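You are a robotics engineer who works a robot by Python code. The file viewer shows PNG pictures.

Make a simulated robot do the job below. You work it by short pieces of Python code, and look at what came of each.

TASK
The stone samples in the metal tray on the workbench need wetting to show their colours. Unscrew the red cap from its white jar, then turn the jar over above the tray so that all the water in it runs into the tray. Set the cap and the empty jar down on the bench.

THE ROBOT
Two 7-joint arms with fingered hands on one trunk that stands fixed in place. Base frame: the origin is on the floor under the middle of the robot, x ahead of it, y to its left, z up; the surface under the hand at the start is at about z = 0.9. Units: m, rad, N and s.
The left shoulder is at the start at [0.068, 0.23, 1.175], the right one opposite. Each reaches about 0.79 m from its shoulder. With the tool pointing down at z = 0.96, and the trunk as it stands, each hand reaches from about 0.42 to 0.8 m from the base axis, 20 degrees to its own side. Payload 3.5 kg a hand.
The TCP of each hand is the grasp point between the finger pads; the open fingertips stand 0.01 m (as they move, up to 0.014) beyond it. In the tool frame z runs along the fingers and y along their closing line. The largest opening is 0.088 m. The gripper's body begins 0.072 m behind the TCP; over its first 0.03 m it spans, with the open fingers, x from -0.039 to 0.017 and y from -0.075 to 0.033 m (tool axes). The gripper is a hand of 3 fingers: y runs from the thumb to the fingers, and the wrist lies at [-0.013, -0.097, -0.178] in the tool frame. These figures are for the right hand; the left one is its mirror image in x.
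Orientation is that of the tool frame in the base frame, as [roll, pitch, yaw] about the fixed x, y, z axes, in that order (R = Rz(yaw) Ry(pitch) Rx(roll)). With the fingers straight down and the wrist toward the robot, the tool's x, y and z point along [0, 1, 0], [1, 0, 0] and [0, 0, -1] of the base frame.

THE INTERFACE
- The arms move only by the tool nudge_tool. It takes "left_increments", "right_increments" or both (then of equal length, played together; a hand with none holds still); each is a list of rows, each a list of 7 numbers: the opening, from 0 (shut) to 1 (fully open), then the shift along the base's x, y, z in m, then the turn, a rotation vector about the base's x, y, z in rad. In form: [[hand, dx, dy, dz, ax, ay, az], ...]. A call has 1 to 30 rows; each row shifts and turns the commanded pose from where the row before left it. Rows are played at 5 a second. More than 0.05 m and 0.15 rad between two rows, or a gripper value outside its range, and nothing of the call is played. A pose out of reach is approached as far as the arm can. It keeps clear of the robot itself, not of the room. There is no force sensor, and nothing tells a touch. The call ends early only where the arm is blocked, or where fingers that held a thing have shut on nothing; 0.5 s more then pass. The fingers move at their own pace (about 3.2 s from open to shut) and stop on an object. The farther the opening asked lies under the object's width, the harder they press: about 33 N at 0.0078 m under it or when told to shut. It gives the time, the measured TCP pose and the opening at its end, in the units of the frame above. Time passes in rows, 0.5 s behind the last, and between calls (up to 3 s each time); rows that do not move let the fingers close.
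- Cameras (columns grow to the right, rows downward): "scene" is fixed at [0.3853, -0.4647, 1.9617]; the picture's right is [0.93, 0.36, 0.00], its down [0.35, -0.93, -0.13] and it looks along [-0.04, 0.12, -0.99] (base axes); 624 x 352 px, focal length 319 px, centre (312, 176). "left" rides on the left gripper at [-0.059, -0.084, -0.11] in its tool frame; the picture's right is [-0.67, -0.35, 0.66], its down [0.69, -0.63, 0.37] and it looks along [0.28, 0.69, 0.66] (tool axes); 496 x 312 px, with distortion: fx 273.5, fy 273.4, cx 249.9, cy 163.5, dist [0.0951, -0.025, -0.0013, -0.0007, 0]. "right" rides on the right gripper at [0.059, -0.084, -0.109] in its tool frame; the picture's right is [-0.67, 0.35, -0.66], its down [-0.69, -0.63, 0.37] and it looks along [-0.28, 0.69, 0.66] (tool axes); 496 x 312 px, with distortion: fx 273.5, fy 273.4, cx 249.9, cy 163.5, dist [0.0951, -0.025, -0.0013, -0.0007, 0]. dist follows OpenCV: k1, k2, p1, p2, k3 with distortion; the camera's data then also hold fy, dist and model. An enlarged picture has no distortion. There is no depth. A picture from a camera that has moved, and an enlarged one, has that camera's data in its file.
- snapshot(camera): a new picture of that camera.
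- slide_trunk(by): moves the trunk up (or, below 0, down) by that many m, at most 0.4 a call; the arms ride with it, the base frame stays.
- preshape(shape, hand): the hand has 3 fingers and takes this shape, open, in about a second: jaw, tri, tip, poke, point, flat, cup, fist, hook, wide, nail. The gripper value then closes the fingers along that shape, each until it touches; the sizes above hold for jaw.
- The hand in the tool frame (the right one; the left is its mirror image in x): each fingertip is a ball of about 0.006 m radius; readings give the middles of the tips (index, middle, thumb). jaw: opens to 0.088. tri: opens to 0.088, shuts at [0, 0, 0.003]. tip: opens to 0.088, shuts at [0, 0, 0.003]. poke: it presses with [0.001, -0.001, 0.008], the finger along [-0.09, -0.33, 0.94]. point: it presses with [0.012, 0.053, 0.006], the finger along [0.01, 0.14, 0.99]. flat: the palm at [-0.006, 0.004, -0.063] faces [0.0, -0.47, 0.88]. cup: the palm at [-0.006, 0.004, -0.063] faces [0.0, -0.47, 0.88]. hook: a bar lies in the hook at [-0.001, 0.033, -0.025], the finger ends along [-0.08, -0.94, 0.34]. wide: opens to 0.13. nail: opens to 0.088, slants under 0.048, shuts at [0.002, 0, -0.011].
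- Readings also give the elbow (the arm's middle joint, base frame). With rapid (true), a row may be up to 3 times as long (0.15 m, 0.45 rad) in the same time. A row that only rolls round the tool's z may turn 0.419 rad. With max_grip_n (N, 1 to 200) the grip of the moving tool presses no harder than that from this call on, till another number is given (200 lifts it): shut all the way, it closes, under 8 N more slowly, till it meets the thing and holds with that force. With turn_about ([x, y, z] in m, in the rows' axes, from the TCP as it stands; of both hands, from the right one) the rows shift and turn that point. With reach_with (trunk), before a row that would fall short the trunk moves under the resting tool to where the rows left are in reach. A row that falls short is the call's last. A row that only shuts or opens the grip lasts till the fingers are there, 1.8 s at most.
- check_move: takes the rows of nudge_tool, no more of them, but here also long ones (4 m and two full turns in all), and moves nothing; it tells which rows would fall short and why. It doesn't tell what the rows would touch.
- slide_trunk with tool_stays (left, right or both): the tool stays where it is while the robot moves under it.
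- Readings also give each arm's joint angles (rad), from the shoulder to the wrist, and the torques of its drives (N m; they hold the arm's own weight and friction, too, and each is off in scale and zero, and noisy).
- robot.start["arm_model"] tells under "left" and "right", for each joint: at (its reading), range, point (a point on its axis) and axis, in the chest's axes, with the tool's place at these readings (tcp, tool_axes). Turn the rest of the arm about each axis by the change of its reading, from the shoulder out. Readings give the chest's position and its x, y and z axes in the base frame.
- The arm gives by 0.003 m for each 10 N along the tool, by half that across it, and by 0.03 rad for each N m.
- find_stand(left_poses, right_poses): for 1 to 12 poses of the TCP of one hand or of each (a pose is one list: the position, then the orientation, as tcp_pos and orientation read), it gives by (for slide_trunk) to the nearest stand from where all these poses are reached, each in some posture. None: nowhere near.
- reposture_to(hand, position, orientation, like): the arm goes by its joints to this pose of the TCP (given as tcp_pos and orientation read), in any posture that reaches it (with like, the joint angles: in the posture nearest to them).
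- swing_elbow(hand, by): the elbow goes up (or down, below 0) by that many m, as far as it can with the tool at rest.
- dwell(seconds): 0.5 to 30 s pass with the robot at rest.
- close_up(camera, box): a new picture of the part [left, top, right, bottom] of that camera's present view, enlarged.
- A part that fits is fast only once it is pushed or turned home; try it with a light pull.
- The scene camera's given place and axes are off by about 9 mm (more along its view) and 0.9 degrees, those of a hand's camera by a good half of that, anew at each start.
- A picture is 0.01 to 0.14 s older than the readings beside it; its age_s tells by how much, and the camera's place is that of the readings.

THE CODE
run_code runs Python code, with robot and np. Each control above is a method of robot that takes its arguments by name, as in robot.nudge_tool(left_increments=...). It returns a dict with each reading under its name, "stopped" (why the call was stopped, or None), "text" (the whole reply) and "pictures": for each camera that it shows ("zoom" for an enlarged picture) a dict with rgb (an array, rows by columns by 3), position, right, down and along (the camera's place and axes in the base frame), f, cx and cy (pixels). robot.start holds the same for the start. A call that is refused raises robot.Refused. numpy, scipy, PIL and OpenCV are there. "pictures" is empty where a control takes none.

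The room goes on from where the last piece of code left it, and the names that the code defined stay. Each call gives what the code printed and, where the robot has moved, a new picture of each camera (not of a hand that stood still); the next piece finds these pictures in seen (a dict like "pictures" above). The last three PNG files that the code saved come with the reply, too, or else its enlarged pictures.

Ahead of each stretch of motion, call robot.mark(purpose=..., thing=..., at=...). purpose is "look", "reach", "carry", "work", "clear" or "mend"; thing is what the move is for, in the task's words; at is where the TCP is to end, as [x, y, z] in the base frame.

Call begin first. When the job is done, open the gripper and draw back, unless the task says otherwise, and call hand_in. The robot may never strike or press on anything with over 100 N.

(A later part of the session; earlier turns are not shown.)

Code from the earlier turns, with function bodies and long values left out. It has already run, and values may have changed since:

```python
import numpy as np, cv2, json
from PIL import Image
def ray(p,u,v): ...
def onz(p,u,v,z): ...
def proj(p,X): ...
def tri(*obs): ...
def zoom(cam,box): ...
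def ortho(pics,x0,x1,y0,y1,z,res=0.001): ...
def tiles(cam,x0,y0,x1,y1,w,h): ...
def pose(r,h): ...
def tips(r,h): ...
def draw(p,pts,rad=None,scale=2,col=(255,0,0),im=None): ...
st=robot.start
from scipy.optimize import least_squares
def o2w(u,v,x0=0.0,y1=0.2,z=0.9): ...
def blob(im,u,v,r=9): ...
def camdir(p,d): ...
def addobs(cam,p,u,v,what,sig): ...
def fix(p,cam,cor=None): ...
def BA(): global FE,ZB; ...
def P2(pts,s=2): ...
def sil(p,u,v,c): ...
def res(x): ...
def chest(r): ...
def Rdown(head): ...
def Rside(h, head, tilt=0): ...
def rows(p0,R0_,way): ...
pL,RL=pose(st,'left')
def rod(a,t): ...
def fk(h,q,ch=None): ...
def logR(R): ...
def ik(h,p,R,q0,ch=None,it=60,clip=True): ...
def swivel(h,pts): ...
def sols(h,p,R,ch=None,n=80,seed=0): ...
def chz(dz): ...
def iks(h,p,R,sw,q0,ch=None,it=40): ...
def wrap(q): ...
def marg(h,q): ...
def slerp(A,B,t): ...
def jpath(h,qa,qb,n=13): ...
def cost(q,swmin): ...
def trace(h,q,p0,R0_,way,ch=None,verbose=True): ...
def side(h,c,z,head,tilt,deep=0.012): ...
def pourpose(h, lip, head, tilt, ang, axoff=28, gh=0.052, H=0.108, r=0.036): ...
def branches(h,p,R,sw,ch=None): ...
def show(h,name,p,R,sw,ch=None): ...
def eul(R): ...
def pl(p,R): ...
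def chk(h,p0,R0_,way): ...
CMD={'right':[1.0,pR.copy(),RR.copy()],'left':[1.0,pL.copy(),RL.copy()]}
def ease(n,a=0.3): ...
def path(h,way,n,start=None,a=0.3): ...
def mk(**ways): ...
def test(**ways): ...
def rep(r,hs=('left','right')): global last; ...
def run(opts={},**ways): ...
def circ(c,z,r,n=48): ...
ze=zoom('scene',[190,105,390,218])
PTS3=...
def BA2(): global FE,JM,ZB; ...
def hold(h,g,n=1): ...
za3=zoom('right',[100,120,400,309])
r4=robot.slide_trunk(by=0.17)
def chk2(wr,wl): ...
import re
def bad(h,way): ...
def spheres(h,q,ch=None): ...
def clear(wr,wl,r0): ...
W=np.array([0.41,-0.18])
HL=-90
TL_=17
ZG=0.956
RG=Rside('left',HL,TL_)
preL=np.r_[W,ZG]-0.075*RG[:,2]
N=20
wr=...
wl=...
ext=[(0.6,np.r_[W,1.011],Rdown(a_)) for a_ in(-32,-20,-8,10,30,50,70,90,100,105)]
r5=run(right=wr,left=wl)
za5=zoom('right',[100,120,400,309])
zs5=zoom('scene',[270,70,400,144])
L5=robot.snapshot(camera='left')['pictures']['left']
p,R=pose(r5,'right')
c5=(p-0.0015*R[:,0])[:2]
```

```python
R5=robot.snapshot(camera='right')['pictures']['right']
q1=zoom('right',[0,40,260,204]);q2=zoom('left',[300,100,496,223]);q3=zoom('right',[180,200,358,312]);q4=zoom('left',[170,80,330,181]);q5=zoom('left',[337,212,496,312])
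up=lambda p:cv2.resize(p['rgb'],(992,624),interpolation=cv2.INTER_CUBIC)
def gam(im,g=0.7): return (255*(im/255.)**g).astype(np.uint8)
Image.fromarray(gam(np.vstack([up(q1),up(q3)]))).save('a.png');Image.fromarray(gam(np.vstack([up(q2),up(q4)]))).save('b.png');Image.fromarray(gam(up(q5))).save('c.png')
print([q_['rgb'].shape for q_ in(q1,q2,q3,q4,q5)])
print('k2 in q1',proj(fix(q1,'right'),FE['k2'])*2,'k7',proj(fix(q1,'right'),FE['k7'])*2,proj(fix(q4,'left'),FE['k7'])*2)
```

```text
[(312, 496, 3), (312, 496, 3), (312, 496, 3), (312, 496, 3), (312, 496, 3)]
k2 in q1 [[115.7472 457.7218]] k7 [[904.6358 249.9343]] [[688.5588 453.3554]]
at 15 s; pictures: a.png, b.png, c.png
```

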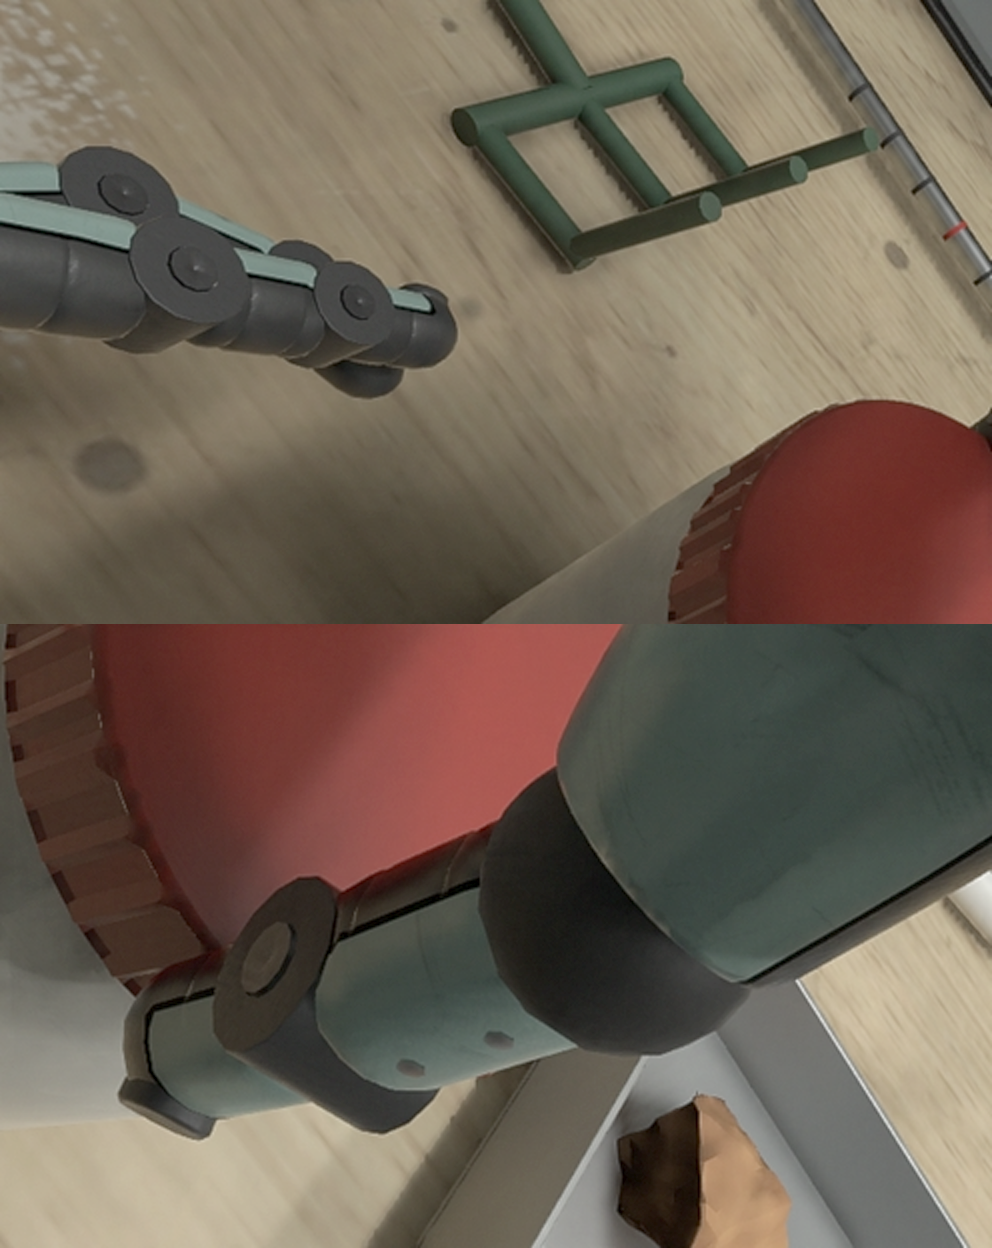

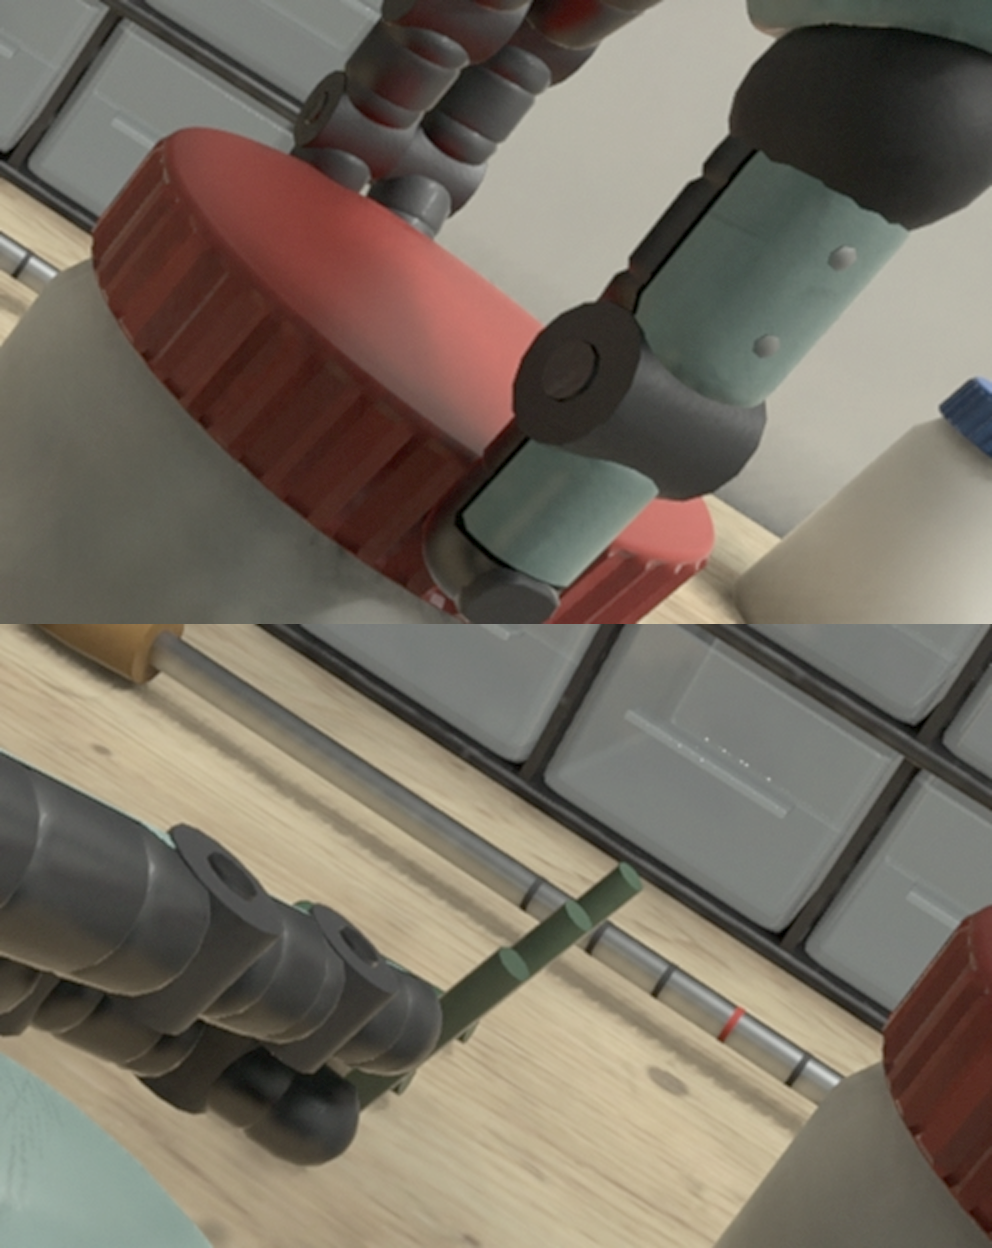

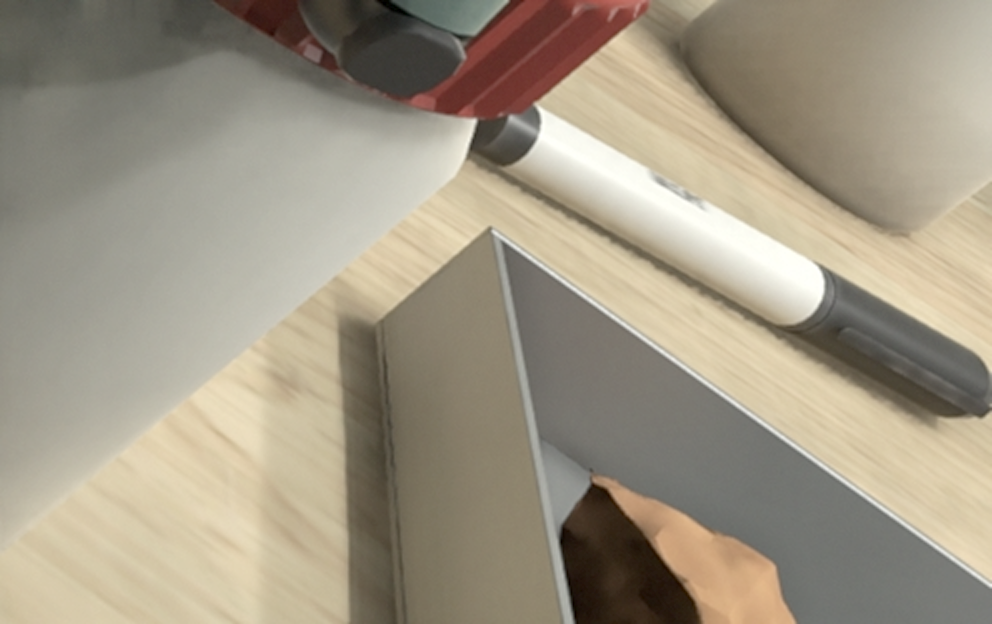

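```python
H=lambda u,v:((u+.5)/2-.5,(v+.5)/2-.5)
addobs('right',q1,*H(112,464),'k2',0.0025);addobs('right',q1,*H(896,254),'k7',0.002);addobs('left',q4,*H(668,457),'k7',0.002)
PTS3.update(t1=[('right',q1,*H(709,206)),('left',q4,*H(513,339)),('scene',ze,*H(1194,278))],t2=[('right',q1,*H(798,169)),('left',q4,*H(577,292)),('scene',ze,*H(1225,340))],t3=[('right',q1,*H(870,138)),('left',q4,*H(630,253))],
pip=[('right',q1,*H(196,267)),('left',q4,*H(235,248)),('scene',zs5,*H(931,377))],dip=[('right',q1,*H(359,300)),('left',q4,*H(359,316)),('scene',zs5,*H(930,442))],
s1=[('right',q3,*H(411,443)),('left',q2,*H(766,346))],s2=[('right',q3,*H(499,415)),('left',q2,*H(843,257))],s3=[('right',q3,*H(266,333)),('left',q2,*H(568,369))])
PTS3['tc'].append(('left',q5,*H(492,229)))
BA2()
def fitjar(rings,sils,x0):
    def res(x):
        top=x[:3];ax=np.array([x[3],x[4],1]);ax/=np.linalg.norm(ax);r=[x[3]/0.1*0.001,x[4]/0.1*0.001]
        for p,k,pts in rings:
            dz_,rr=dict(top=(0,JM[4]),capb=(JM[3]-JM[2],JM[4]+0.0005),base=(JM[6]-JM[2],JM[5]))[k];c_=top+ax*dz_
            e1=np.cross(ax,[1,0,0]);e1/=np.linalg.norm(e1);e2=np.cross(ax,e1);t=np.linspace(0,2*np.pi,2000)[:,None];C=c_+rr*(np.cos(t)*e1+np.sin(t)*e2)
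            for u,v in pts:
                o,d=ray(p,u,v);X=o+d*((c_-o)@ax)/(d@ax);r.append(np.linalg.norm(np.cross(C-o,d),axis=1).min()*np.sign(np.linalg.norm(X-c_)-rr))
        for p,pts in sils:
            for u,v in pts:
                o,d=ray(p,u,v);n=np.cross(d,ax);n/=np.linalg.norm(n);r.append(abs((top-o)@n)-JM[5])
        return np.array(r)*1000
    s=least_squares(res,x0,x_scale=0.01,diff_step=None);print('top',s.x[:3],'tilt',s.x[3:],'rms',np.sqrt((s.fun**2).mean()).round(2));return s.x
fr=fix(za5,'right');fl=fix(q2,'left');fL=fix(L5,'left')
rr_=[(fr,'top',P2([(445,87),(322,290),(540,119),(612,201),(345,160),(352,415)])),(fr,'base',P2([(46,410),(70,315),(95,528),(170,569)]))];sr_=[(fr,P2([(170,247),(270,181),(260,567),(330,560)]))]
rl_=[(fl,'top',P2([(205,127),(290,154),(490,281),(714,540),(350,362),(220,247)])),(fl,'capb',P2([(92,250),(165,389),(300,516),(390,579)]))];sl_=[(fL,P2([(820,595),(770,661),(1100,806),(1000,885)],3))]
x0=[0.41,-0.18,1.025,0,0]
fitjar(rr_,sr_,x0);fitjar(rl_,sl_,x0);J5=fitjar(rr_+rl_,sr_+sl_,x0)
p,R=pose(r5,'right');print('cap top in right tool',R.T@(J5[:3]-p))
p,R=pose(r5,'left')
for n in('pip','dip'): print(n,R.T@(tri(*[(fix(p_,c_),u,v) for c_,p_,u,v in PTS3[n]])[0]-p))
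print('tip',R.T@(tri((fix(q1,'right'),*H(420,330)),(fix(q4,'left'),*H(390,397)),(fix(zs5,'scene'),*H(927,487)))[0]-p))
print('mid pip',R.T@(tri((fix(q1,'right'),*H(124,192)),(fix(zs5,'scene'),*H(977,384)))[0]-p))
```

```text
cost 15.027282447581166 ZB 0.902370855936033 +- 0.0010342505710495469
{'scene': array([ 0.0042, -0.002 , -0.013 ,  0.0031,  0.0112,  0.0111]), 'right': array([-0.0015,  0.0005, -0.011 ,  0.0024, -0.0021, -0.0041]), 'left': array([ 0.0025,  0.0014,  0.0017, -0.0024, -0.0039, -0.0039])}
jar [ 0.5968 -0.6129  1.0162  1.0021  0.0378  0.0388  0.9071] sd [0.0011 0.0008 0.0014 0.0015 0.0002 0.0003 0.0016] max res 1.5729860113285377
top [ 0.4105 -0.1802  1.0246] tilt [-0.0254 -0.0128] rms 0.54
top [ 0.4127 -0.1818  1.0232] tilt [-0.0406 -0.0015] rms 0.5
top [ 0.4112 -0.1802  1.0237] tilt [-0.0284 -0.0131] rms 0.8
cap top in right tool [ 0.0008  0.0014 -0.0051]
pip [-0.0167  0.0387 -0.0317]
dip [-0.015   0.0461 -0.0119]
tip [-0.0075  0.0511  0.0017]
mid pip [-0.0014  0.0547 -0.0359]
at 15 s; pictures: none, as the robot has not moved
```

```python
ZG=0.954;WJ=np.array([0.412,-0.180])
gp,_=side('left',WJ,ZG,HL,TL_,deep=0.010)
robot.mark(purpose='reach',thing='white jar',at=[float(v) for v in gp])
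r=robot.preshape(shape='wide',hand='left');rep(r)
for h in('left','right'): CMD[h][1]=pose(r,h)[0]
wr=path('right',[(0.6,np.r_[CMD['right'][1][:2]+[0.001,0],1.0108],CMD['right'][2])],3);wr+=[wr[-1]]*4
wl=path('left',[(0.92,gp,RG)],7)
if test(right=wr,left=wl): r6=run(right=wr,left=wl)
zs6=zoom('scene',[280,85,410,159])
Image.fromarray(draw(fix(zs6,'scene'),np.vstack([tips(r6,'left'),tips(r6,'right')]),0.006)).save('a.png')
def hands(fn='b.png'):
    A=robot.snapshot(camera='right')['pictures']['right'];B=robot.snapshot(camera='left')['pictures']['left']
    Image.fromarray(gam(np.vstack([up(A),up(B)]),0.8)).save(fn);return A,B
R6,L6=hands()
```

```text
t 15.9 stopped None chest [-0.0249, -0.0017, 1.321] [0.9999, 0.0, -0.0122]
left p [ 0.407 -0.107  0.98 ] dp [-0.003   0.0013  0.0021] dR [-0.004  0.     0.002] w 0.1275 
  q [0.494, 0.384, -1.101, 1.599, -0.361, -0.305, 2.543] elbow [0.1734, 0.3156, 1.0742] 
  tq [9.02, -0.23, 3.46, 4.01, -0.14, 0.22, 0.01] 
  tips [[-0.0058, 0.0705, -0.0105], [0.0091, 0.0694, -0.0099], [0.0019, -0.0702, -0.011]]
right p [ 0.4095 -0.1801  1.0185] dp [-0.0005 -0.0001  0.0015] dR [-0.002 -0.003 -0.001] w 0.0722 
  q [0.213, 0.0, -0.293, 2.108, 1.82, 2.328, 2.978] elbow [0.102, -0.2256, 1.0325] 
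  tq [7.47, -1.6, 0.1, 4.02, -0.15, -0.4, -0.04] 
  tips [[0.0058, 0.04, 0.0038], [-0.0082, 0.0413, 0.0027], [0.0003, -0.041, 0.0029]]
right_increments 7 max step 0.0031 0.0
left_increments 7 max step 0.0158 0.0
every row is in reach
t 17.8 stopped None chest [-0.0247, -0.0002, 1.3218] [0.9999, 0.0, -0.0122]
right p [ 0.409  -0.1799  1.0127] dp [-0.0015  0.0002  0.0019] dR [-0.002 -0.003 -0.001] w 0.0722 
  q [0.201, 0.003, -0.3, 2.096, 1.848, 2.29, 3.018] elbow [0.0982, -0.2272, 1.0312] 
  tq [7.27, -1.45, 0.29, 4.32, -0.15, -0.41, -0.04] 
  tips [[0.0058, 0.04, 0.0038], [-0.0082, 0.0413, 0.0027], [0.0003, -0.041, 0.0029]]
left p [ 0.4124 -0.1891  0.9509] dp [ 0.0004  0.0005 -0.0002] dR [-0.004  0.     0.002] w 0.1195 
  q [0.478, 0.061, -1.023, 1.255, -0.503, -0.202, 2.45] elbow [0.1646, 0.2219, 1.0556] 
  tq [9.32, -3.32, 2.3, 4.35, -0.01, 0.18, 0.01] 
  tips [[-0.0044, 0.0643, -0.0071], [0.0085, 0.0649, -0.0056], [-0.0003, -0.0644, -0.0068]]
at 18 s; pictures: scene, right, left, a.png, b.png
```

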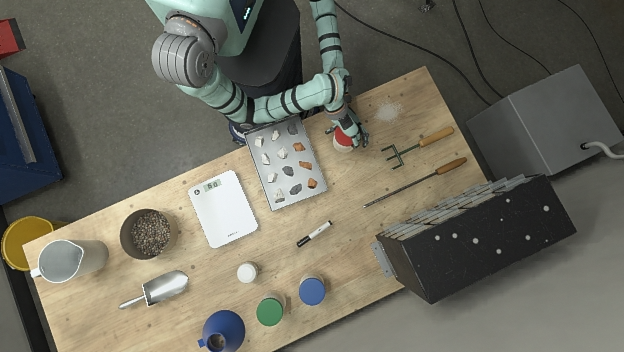

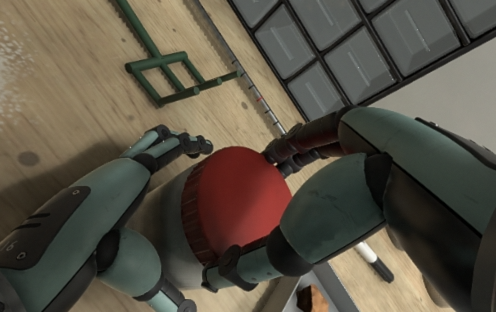

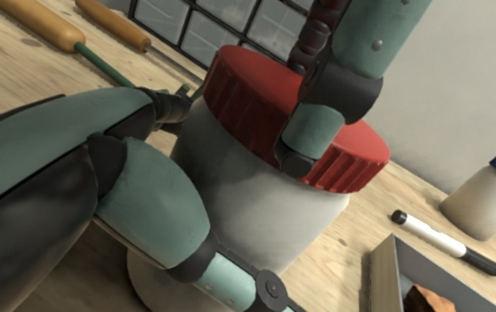

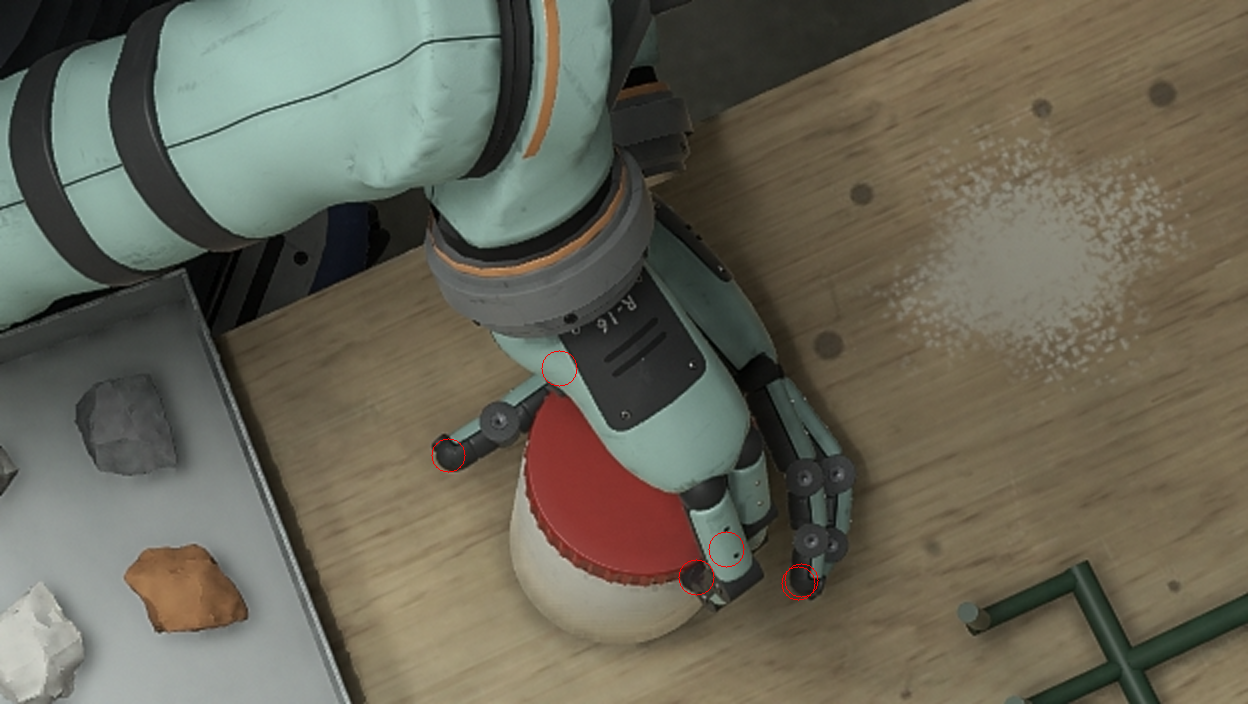

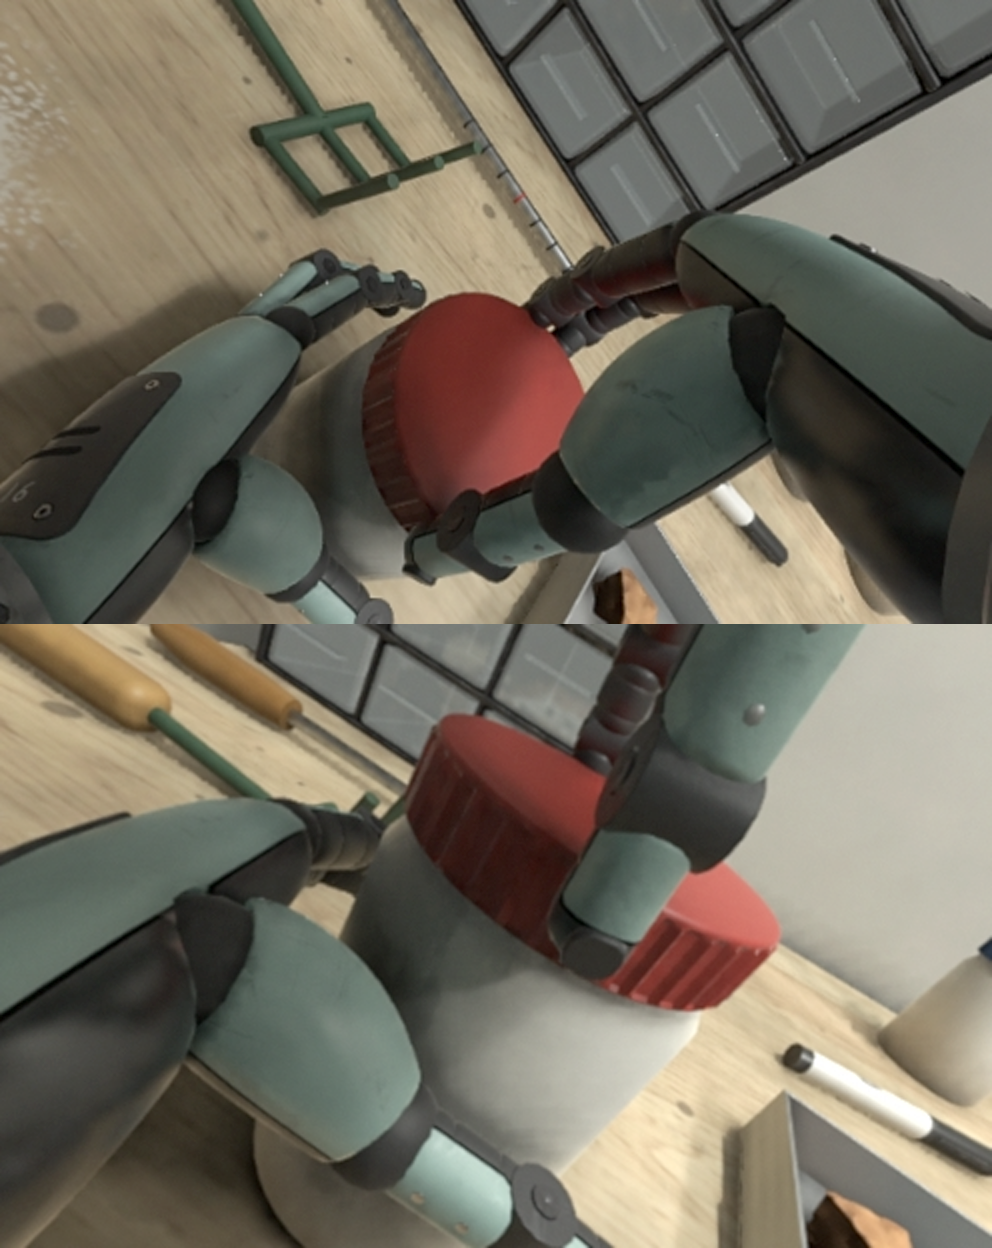

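```python
for h in('left','right'): CMD[h][1]=pose(r6,h)[0]
robot.mark(purpose='work',thing='white jar: hold it for unscrewing the red cap',at=[float(v) for v in gp])
wr=path('right',[(0.6,CMD['right'][1]+[0.0015,0,-0.0028],CMD['right'][2])],2);wr+=[wr[-1]]
wl=hold('left',0.84)+hold('left',0.75)+hold('left',0.42)
r7=run(right=wr,left=wl);print([l for l in r7['text'].split('\n') if 'allow' in l])
zs7=zoom('scene',[290,100,394,159])
Image.fromarray(draw(fix(zs7,'scene'),np.vstack([tips(r7,'left'),tips(r7,'right')]),0.006)).save('a.png')
R7,L7=hands()
```

```text
t 19.9 stopped None chest [-0.025, 0.0003, 1.3203] [0.9999, 0.0, -0.0118]
right p [ 0.4098 -0.1797  1.0103] dp [-0.0007  0.0002  0.0004] dR [-0.003 -0.    -0.001] w 0.0721 
  q [0.194, -0.037, -0.271, 2.082, 1.848, 2.246, 3.005] elbow [0.097, -0.2154, 1.0276] 
  tq [5.55, -2.19, -0.16, 2.61, 0.12, 0.55, -0.16] 
  tips [[0.0058, 0.04, 0.0038], [-0.0082, 0.0413, 0.0027], [0.0003, -0.041, 0.0029]]
left p [ 0.4105 -0.1886  0.9509] dp [-0.0019  0.0005  0.    ] dR [-0.006  0.002  0.002] w 0.0728 
  q [0.489, 0.07, -1.04, 1.255, -0.56, -0.211, 2.534] elbow [0.1693, 0.2213, 1.0575] 
  tq [9.73, -4.32, 3.07, 4.19, -0.2, 0.15, -0.06] 
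  tips [[-0.0051, 0.0418, 0.0035], [0.0092, 0.0408, 0.0041], [0.0005, -0.0427, 0.003]]
["left joints allow a turn about the tool's z of: [0.175, -1.222]", "right joints allow a turn about the tool's z of: [0.0, -2.443]"]
at 20 s; pictures: scene, left, a.png, b.png
```

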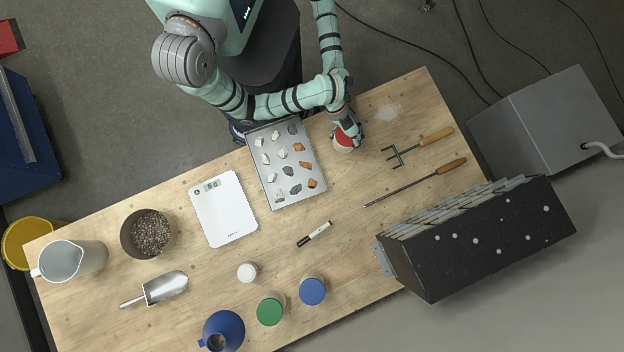

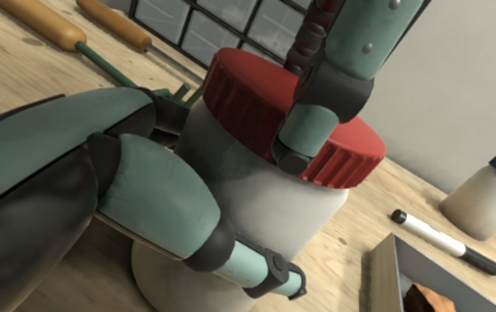

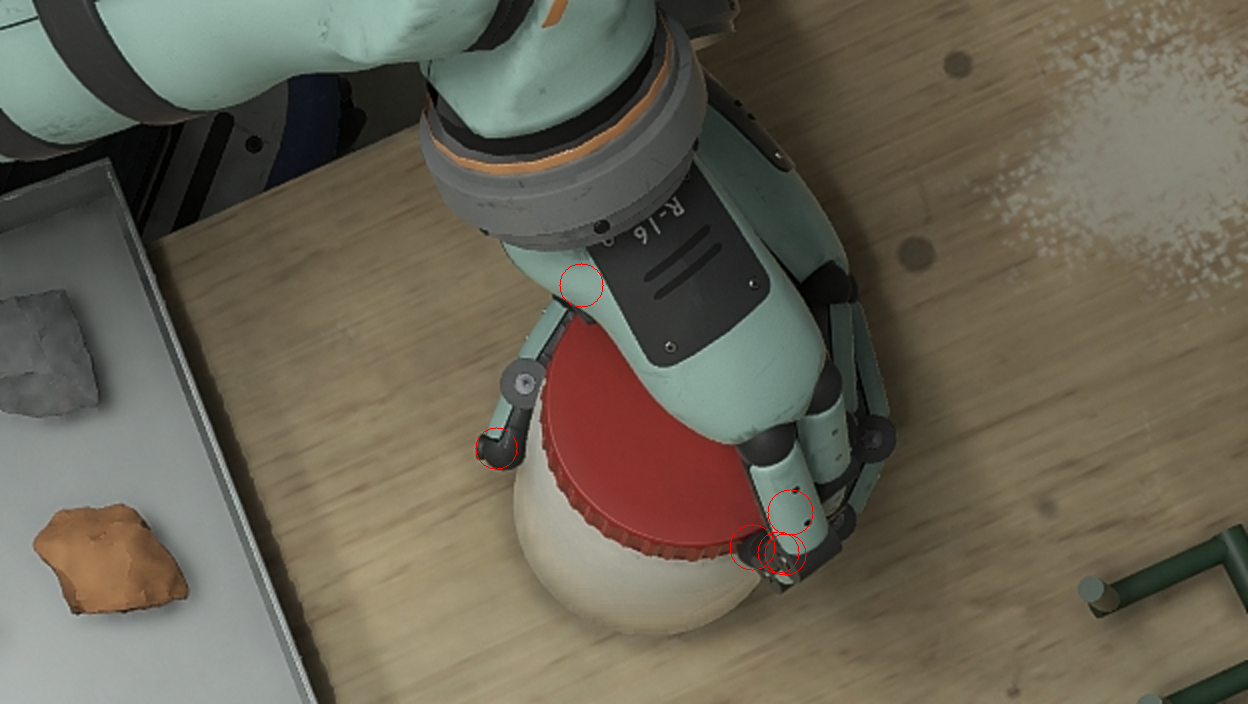

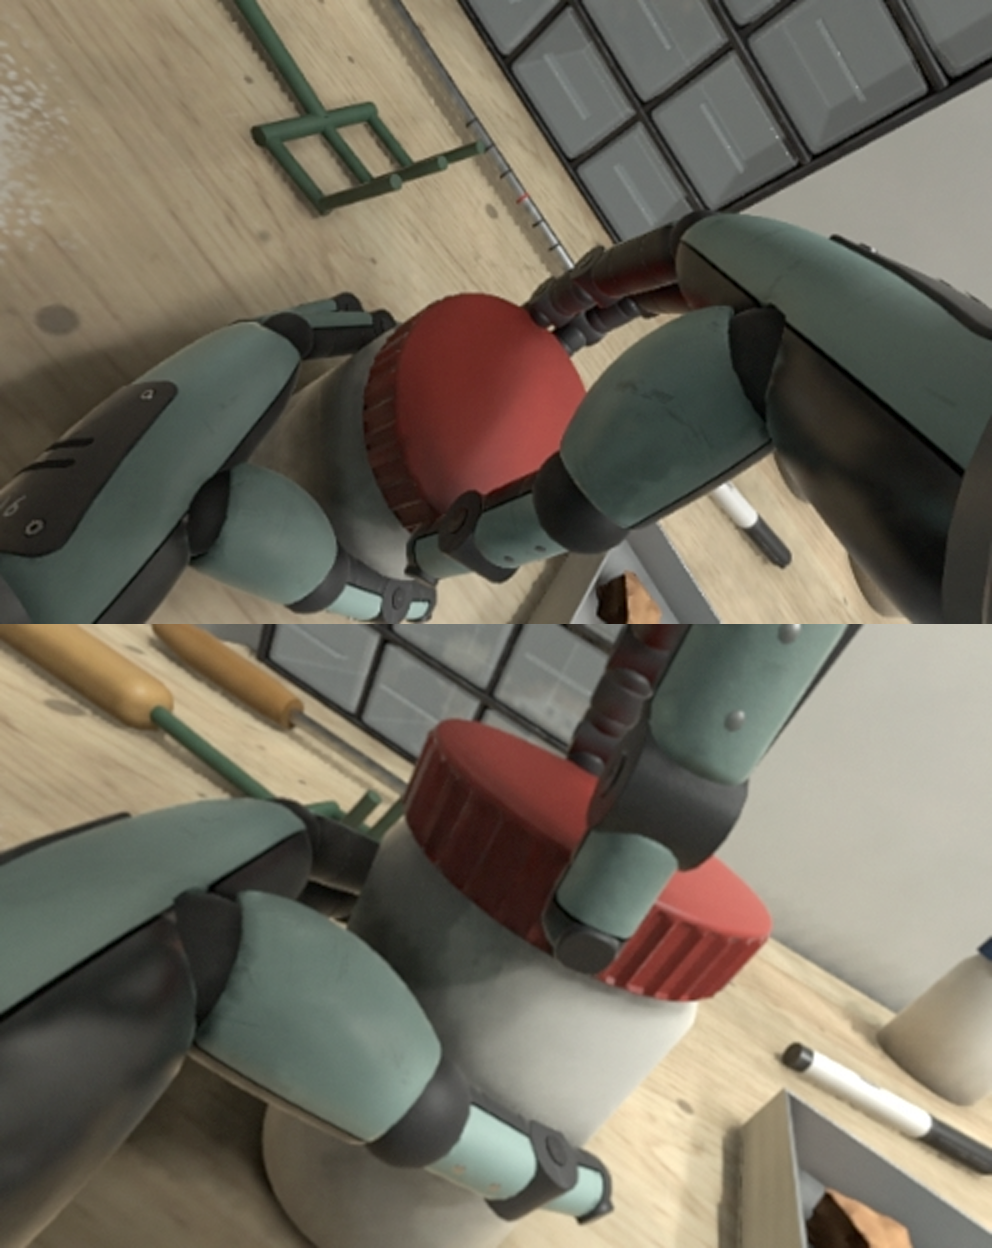

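```python
zl7=zoom('left',[160,40,400,191]);zl7b=zoom('left',[190,130,370,243]);zr7=zoom('right',[160,135,320,236])
for h in('left','right'): CMD[h][1]=pose(r7,h)[0]
AX=np.array([0.4112,-0.1798])
def twist(h,g,ang,rise,n,a=0.2,start=None,ax=None):
    g0,p0,R0_=CMD[h] if start is None else start;c_=np.r_[AX if ax is None else ax,0];out=[]
    for u in ease(n,a):
        Q=rod([0,0,1.],np.radians(ang)*u);out.append((g,c_+Q@(p0-c_)+[0,0,rise*u],Q@R0_))
    return out
wr=twist('right',0.6,135,0.002,20)
clear(wr[::3],hold('left',0.42,7),r7)
if test(right=wr):
    robot.mark(purpose='work',thing='red cap: unscrew it',at=[float(v) for v in wr[-1][1]])
    r8=run(right=wr);rep(r8,('left',))
    zl8=zoom('left',[160,40,400,191]);zl8b=zoom('left',[190,130,370,243]);zr8=zoom('right',[160,135,320,236])
    def hp(p):
        g=cv2.cvtColor(p['rgb'],cv2.COLOR_RGB2GRAY).astype(np.float32);d=(cv2.GaussianBlur(g,(0,0),1.5)/(cv2.GaussianBlur(g,(0,0),12)+1)-1)*1500+140
        return np.repeat(np.clip(d,0,255).astype(np.uint8)[:,:,None],3,2)
    Image.fromarray(np.vstack([np.hstack([zl7['rgb'],zl8['rgb']]),np.hstack([hp(zl7b),hp(zl8b)]),np.hstack([zr7['rgb'],zr8['rgb']])])).resize((1488,1404),Image.BICUBIC).save('a.png')
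```

```text
0 gap 0.023 (2, 7) low R 0.983 low L 0.934 1 R [ 0.41 -0.18  1.01] L [ 0.41  -0.189  0.951]
1 gap 0.03 (0, 3) low R 0.98 low L 0.934 1 R [ 0.41  -0.18   1.011] L [ 0.41  -0.189  0.951]
2 gap 0.025 (0, 3) low R 0.983 low L 0.934 1 R [ 0.41  -0.181  1.011] L [ 0.41  -0.189  0.951]
3 gap 0.019 (0, 6) low R 0.984 low L 0.934 1 R [ 0.411 -0.181  1.011] L [ 0.41  -0.189  0.951]
4 gap 0.013 (0, 6) low R 0.993 low L 0.934 1 R [ 0.411 -0.181  1.012] L [ 0.41  -0.189  0.951]
5 gap 0.013 (1, 6) low R 1.004 low L 0.934 1 R [ 0.412 -0.181  1.012] L [ 0.41  -0.189  0.951]
6 gap 0.016 (0, 8) low R 1.004 low L 0.934 1 R [ 0.412 -0.181  1.012] L [ 0.41  -0.189  0.951]
right_increments 20 max step 0.0002 0.138
every row is in reach
t 24.2 stopped None chest [-0.0235, -0.0002, 1.3203] [0.9999, 0.0, -0.0124]
right p [ 0.4116 -0.1795  1.0122] dp [-0.0005  0.0014 -0.0001] dR [ 0.001 -0.003 -0.005] w 0.0709 
  q [0.476, 0.222, 0.056, 1.641, 2.878, 2.798, 0.585] elbow [0.1837, -0.2956, 1.0742] 
  tq [10.07, 2.66, 1.16, 3.54, 0.11, 0.03, -0.13] 
  tips [[0.0041, 0.0401, 0.0039], [-0.0083, 0.0394, 0.0038], [0.0013, -0.0405, 0.0028]]
t 24.2 stopped None chest [-0.0235, -0.0002, 1.3203] [0.9999, 0.0, -0.0124]
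left p [ 0.4116 -0.1895  0.9512] dp [ 0.0011 -0.0009  0.0003] dR [-0.006  0.004  0.004] w 0.0714 
  q [0.49, 0.07, -1.042, 1.257, -0.555, -0.218, 2.536] elbow [0.1712, 0.2262, 1.0594] 
  tq [7.97, -4.58, 1.62, 4.09, -0.3, 0.4, -0.19] 
  tips [[-0.0037, 0.0416, 0.0025], [0.0092, 0.0408, 0.0041], [0.0004, -0.0421, 0.003]]
at 24 s; pictures: scene, right, a.png
```

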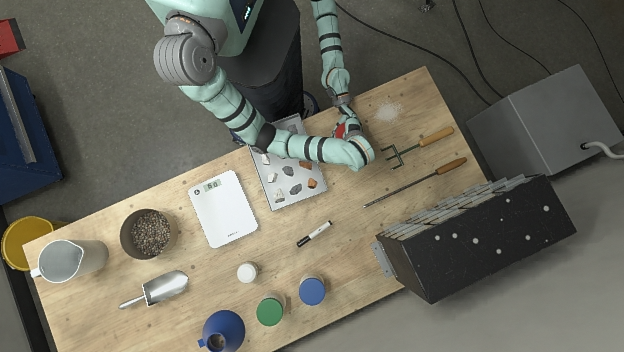

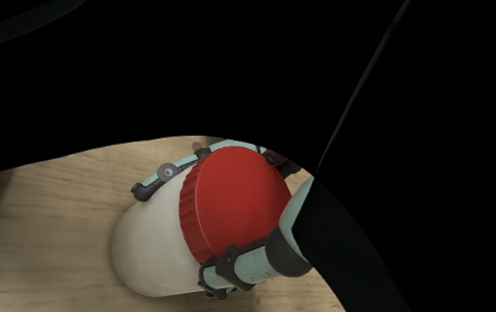

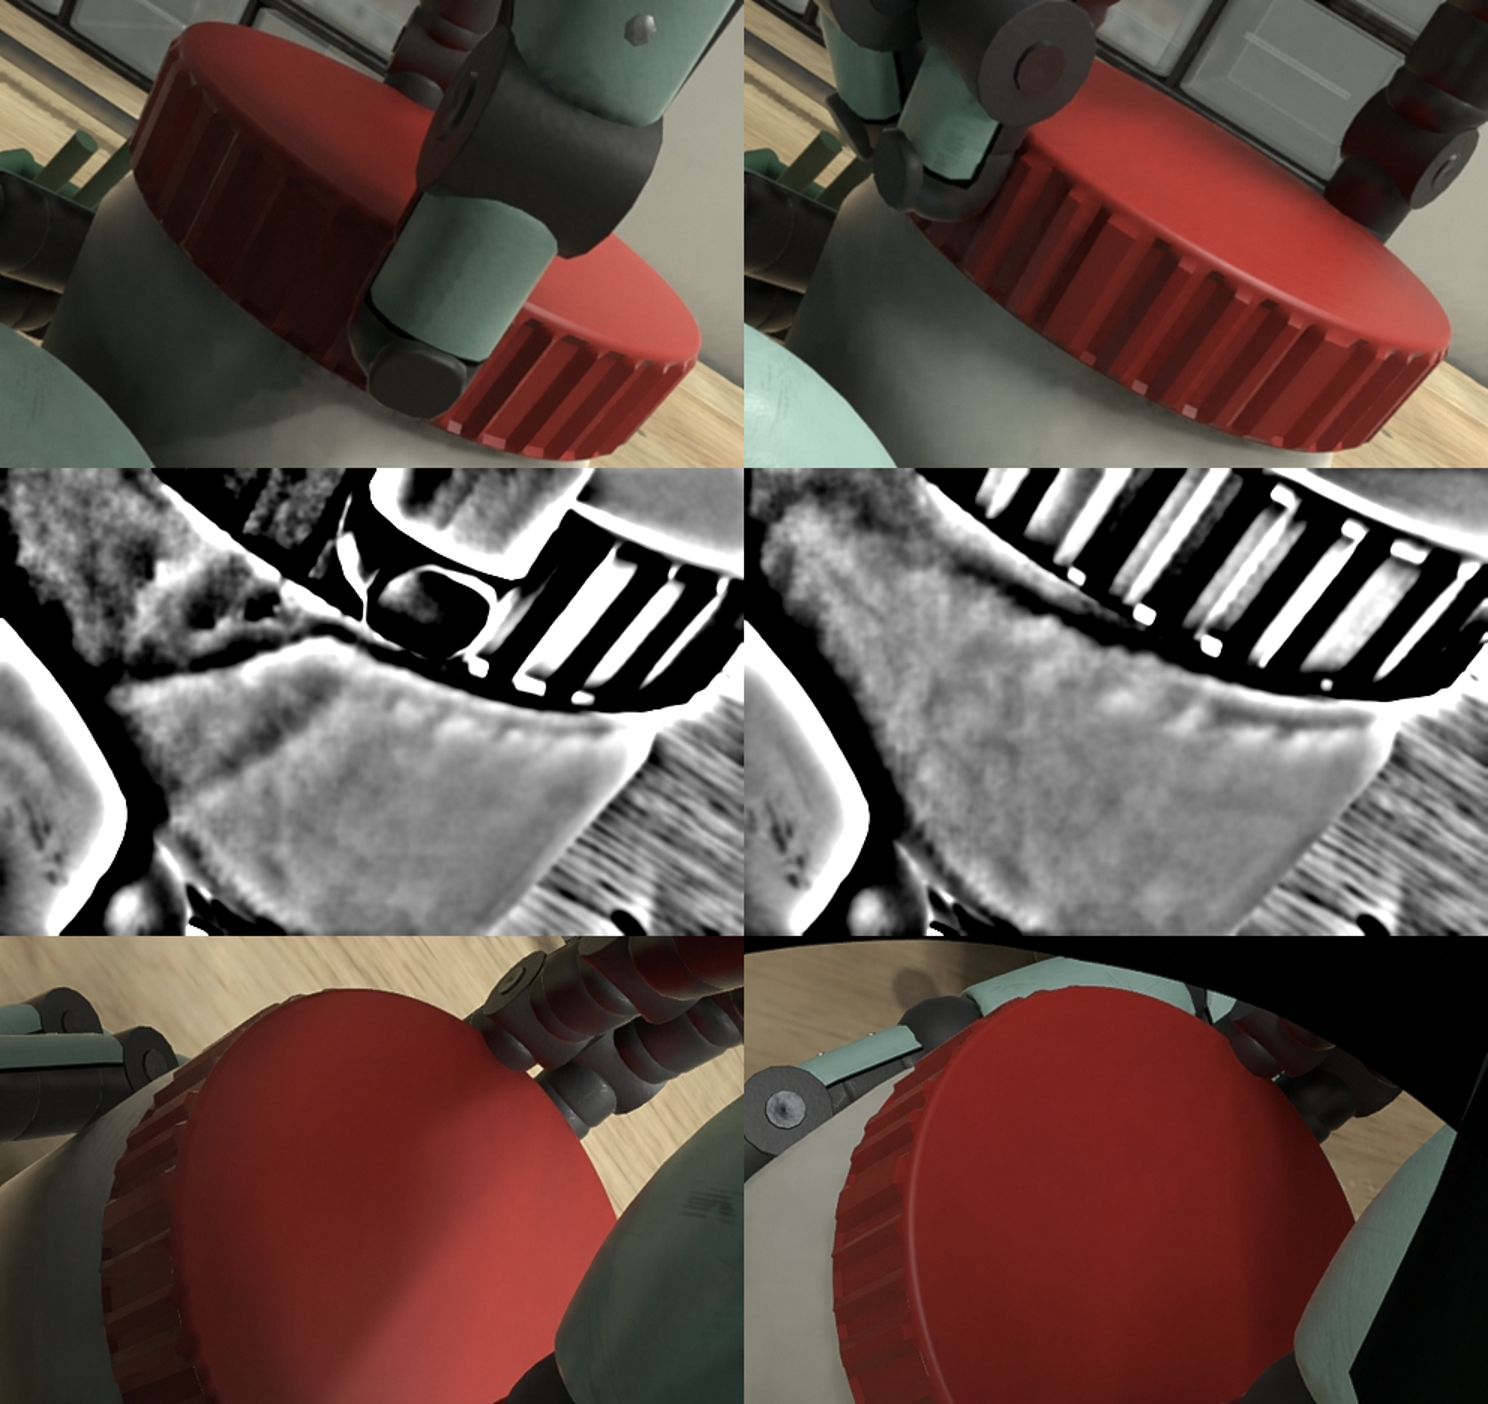

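```python
CH=chest(r8)
def camgap(q):
    p,R,pts,ax=fk('right',q);c_=p+R@np.array([0.062,-0.091,-0.116]);v=c_-pts[5];a_=-ax[4];return (v@a_).round(3),np.linalg.norm(v-a_*(v@a_)).round(3)
print(camgap(r8['right_joint angles']),camgap(r7['right_joint angles']),camgap(st['right_joint angles']))
CMD['right'][1]=pose(r8,'right')[0]
back=twist('right',1,-135,0,14,a=0.01)
for (g,p,R),q in zip(back,trace('right',np.array(r8['right_joint angles']),CMD['right'][1],CMD['right'][2],back,verbose=False)):
    print(round(np.degrees(np.arctan2(R[1,1],R[0,1]))),q.round(2),camgap(q))
for lo in(-32,-40,-48):
    hs=[80,50,20,-10,-20,-30,lo,lo+8,lo+16,lo+24,0,30,60,80,90,95]
    b_,t=bad('right',[(1,np.r_[AX,1.0125],Rdown(a_)) for a_ in hs]);print(lo,[hs[i-1] for i in b_],t)
zs8=zoom('scene',[290,110,394,175]);Image.fromarray(draw(zs8,[[0,0,0]])).save('a.png')
```

```text
(np.float64(0.098), np.float64(0.019)) (np.float64(-0.009), np.float64(0.099)) (np.float64(0.087), np.float64(0.048))
93 [0.44 0.16 0.14 1.7  2.79 2.79 0.67] (np.float64(0.098), np.float64(0.016))
84 [0.41 0.08 0.21 1.78 2.7  2.75 0.78] (np.float64(0.098), np.float64(0.016))
74 [ 0.38 -0.01  0.27  1.85  2.62  2.7   0.88] (np.float64(0.098), np.float64(0.019))
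64 [ 0.36 -0.11  0.32  1.92  2.53  2.63  0.99] (np.float64(0.097), np.float64(0.023))
55 [ 0.34 -0.21  0.37  1.99  2.45  2.55  1.09] (np.float64(0.096), np.float64(0.027))
45 [ 0.33 -0.32  0.41  2.05  2.38  2.44  1.21] (np.float64(0.094), np.float64(0.033))
36 [ 0.3  -0.38  0.4   2.1   2.37  2.29  1.4 ] (np.float64(0.09), np.float64(0.043))
26 [ 0.24 -0.38  0.31  2.14  2.39  2.16  1.65] (np.float64(0.081), np.float64(0.057))
16 [ 0.19 -0.38  0.23  2.16  2.36  2.05  1.89] (np.float64(0.071), np.float64(0.07))
7 [ 0.15 -0.38  0.15  2.18  2.29  1.96  2.12] (np.float64(0.058), np.float64(0.08))
-3 [ 0.12 -0.38  0.07  2.17  2.19  1.91  2.33] (np.float64(0.045), np.float64(0.089))
-13 [ 0.11 -0.38  0.01  2.16  2.07  1.89  2.53] (np.float64(0.03), np.float64(0.095))
-22 [ 0.11 -0.38 -0.05  2.13  1.93  1.9   2.71] (np.float64(0.017), np.float64(0.098))
-32 [ 0.13 -0.38 -0.09  2.09  1.78  1.95  2.87] (np.float64(0.004), np.float64(0.099))
-32 [20] (row 3: the arm would meet the robot's body; short by 0.0 m and 0.436 rad; another posture
-40 [20] (row 3: the arm would meet the robot's body; short by 0.0 m and 0.436 rad; another posture
-48 [20, -48] (row 3: the arm would meet the robot's body; short by 0.0 m and 0.436 rad; another posture
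at 24 s; pictures: scene, a.png
```

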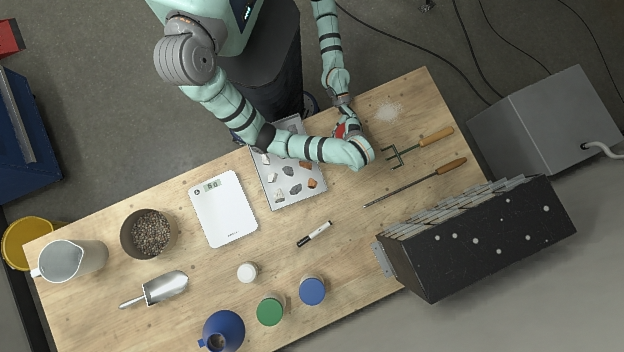

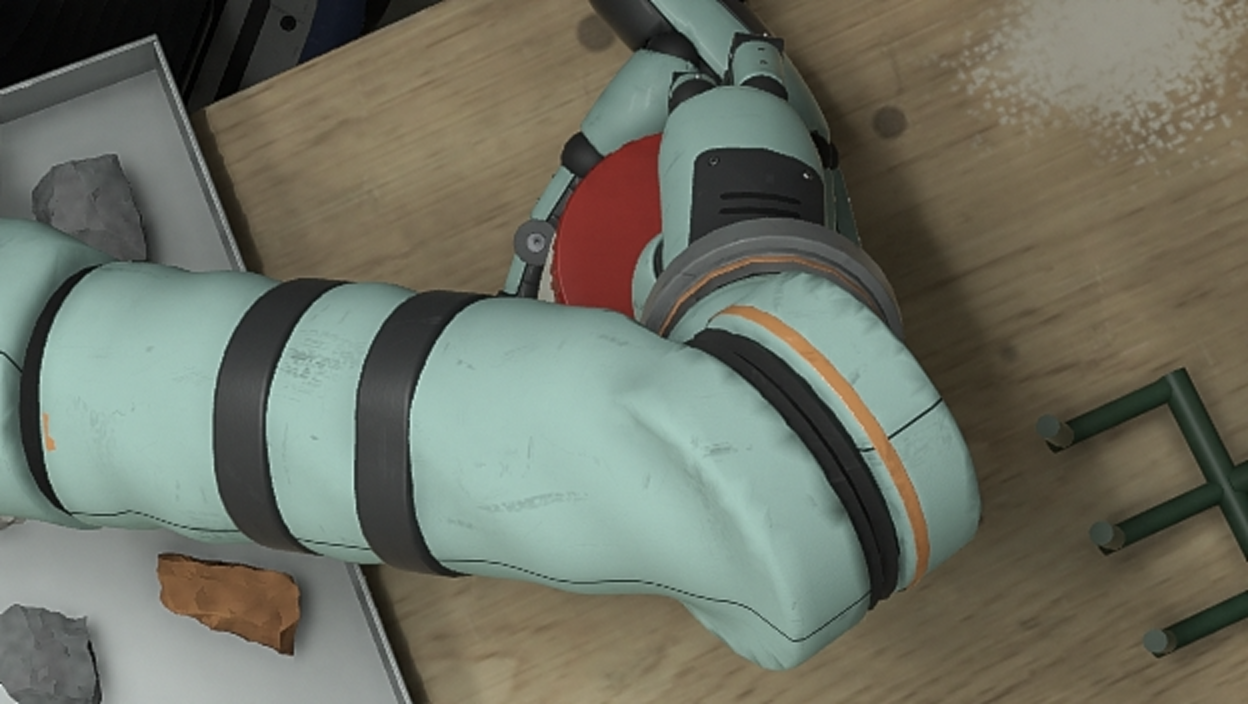

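```python
for ang,n in((-135,8),(-135,10),(-135,12),(-135,18),(-143,10),(-143,12)):
    wb=hold('right',1.0)+twist('right',1.0,ang,0.0,n)
    print(ang,n,bad('right',wb))
```

```text
-135 8 ([5], "(row 5: the arm would meet the robot's body; short by 0.0 m and 0.052 rad; another posture")
-135 10 ([6], "(row 6: the arm would meet the robot's body; short by 0.0 m and 0.244 rad; another posture")
-135 12 ([7], "(row 7: the arm would meet the robot's body; short by 0.0 m and 0.052 rad; another posture")
-135 18 ([], '')
-143 10 ([], '')
-143 12 ([7], "(row 7: the arm would meet the robot's body; short by 0.0 m and 0.122 rad; another posture")
at 24 s; pictures: scene
```

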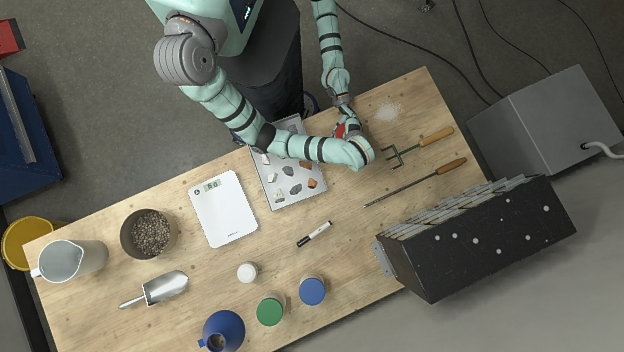

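```python
best=None
for ang,n in((-141,18),(-140,17),(-140,19),(-138,18),(-135,18)):
    wb=hold('right',1.0)+twist('right',1.0,ang,0.0,n)
    fw=twist('right',0.6,60,0,8,start=wb[-1])
    b_=bad('right',wb+fw);print(ang,n,b_)
    if not b_[0] and best is None: best=wb
if best is not None:
    robot.mark(purpose='work',thing='red cap: grip anew to unscrew further',at=[float(v) for v in best[-1][1]])
    r9=run(right=best);rep(r9,('left',))
    zl9=zoom('left',[160,40,400,191]);zr9=zoom('right',[160,135,320,236])
    Image.fromarray(np.vstack([np.hstack([zl7['rgb'],zl9['rgb']]),np.hstack([zr7['rgb'],zr9['rgb']])])).resize((1488,936),Image.BICUBIC).save('a.png')
```

```text
-141 18 ([], '')
-140 17 ([], '')
-140 19 ([], '')
-138 18 ([], '')
-135 18 ([], '')
t 29.5 stopped None chest [-0.024, 0.0003, 1.3208] [0.9999, 0.0, -0.0119]
right p [ 0.4116 -0.1821  1.0101] dp [ 0.0005 -0.0018 -0.0021] dR [-0.003 -0.004  0.009] w 0.0877 
  q [0.185, -0.15, -0.216, 2.056, 1.745, 2.197, 3.016] elbow [0.0908, -0.1856, 1.0322] 
  tq [6.29, -1.97, -0.29, 3.85, -0.07, -0.32, -0.01] 
  tips [[0.005, 0.049, 0.0025], [-0.0093, 0.0492, 0.0031], [-0.0001, -0.0503, 0.0012]]
t 29.5 stopped None chest [-0.024, 0.0003, 1.3208] [0.9999, 0.0, -0.0119]
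left p [ 0.4114 -0.1892  0.9513] dp [ 0.0009 -0.0006  0.0004] dR [-0.004  0.002  0.002] w 0.0722 
  q [0.49, 0.068, -1.04, 1.253, -0.559, -0.213, 2.534] elbow [0.17, 0.2242, 1.0579] 
  tq [8.08, -3.75, 1.9, 3.58, -0.17, 0.23, -0.15] 
  tips [[-0.0058, 0.0406, 0.0031], [0.0092, 0.0402, 0.0033], [0.0004, -0.0421, 0.003]]
at 30 s; pictures: scene, right, a.png
```

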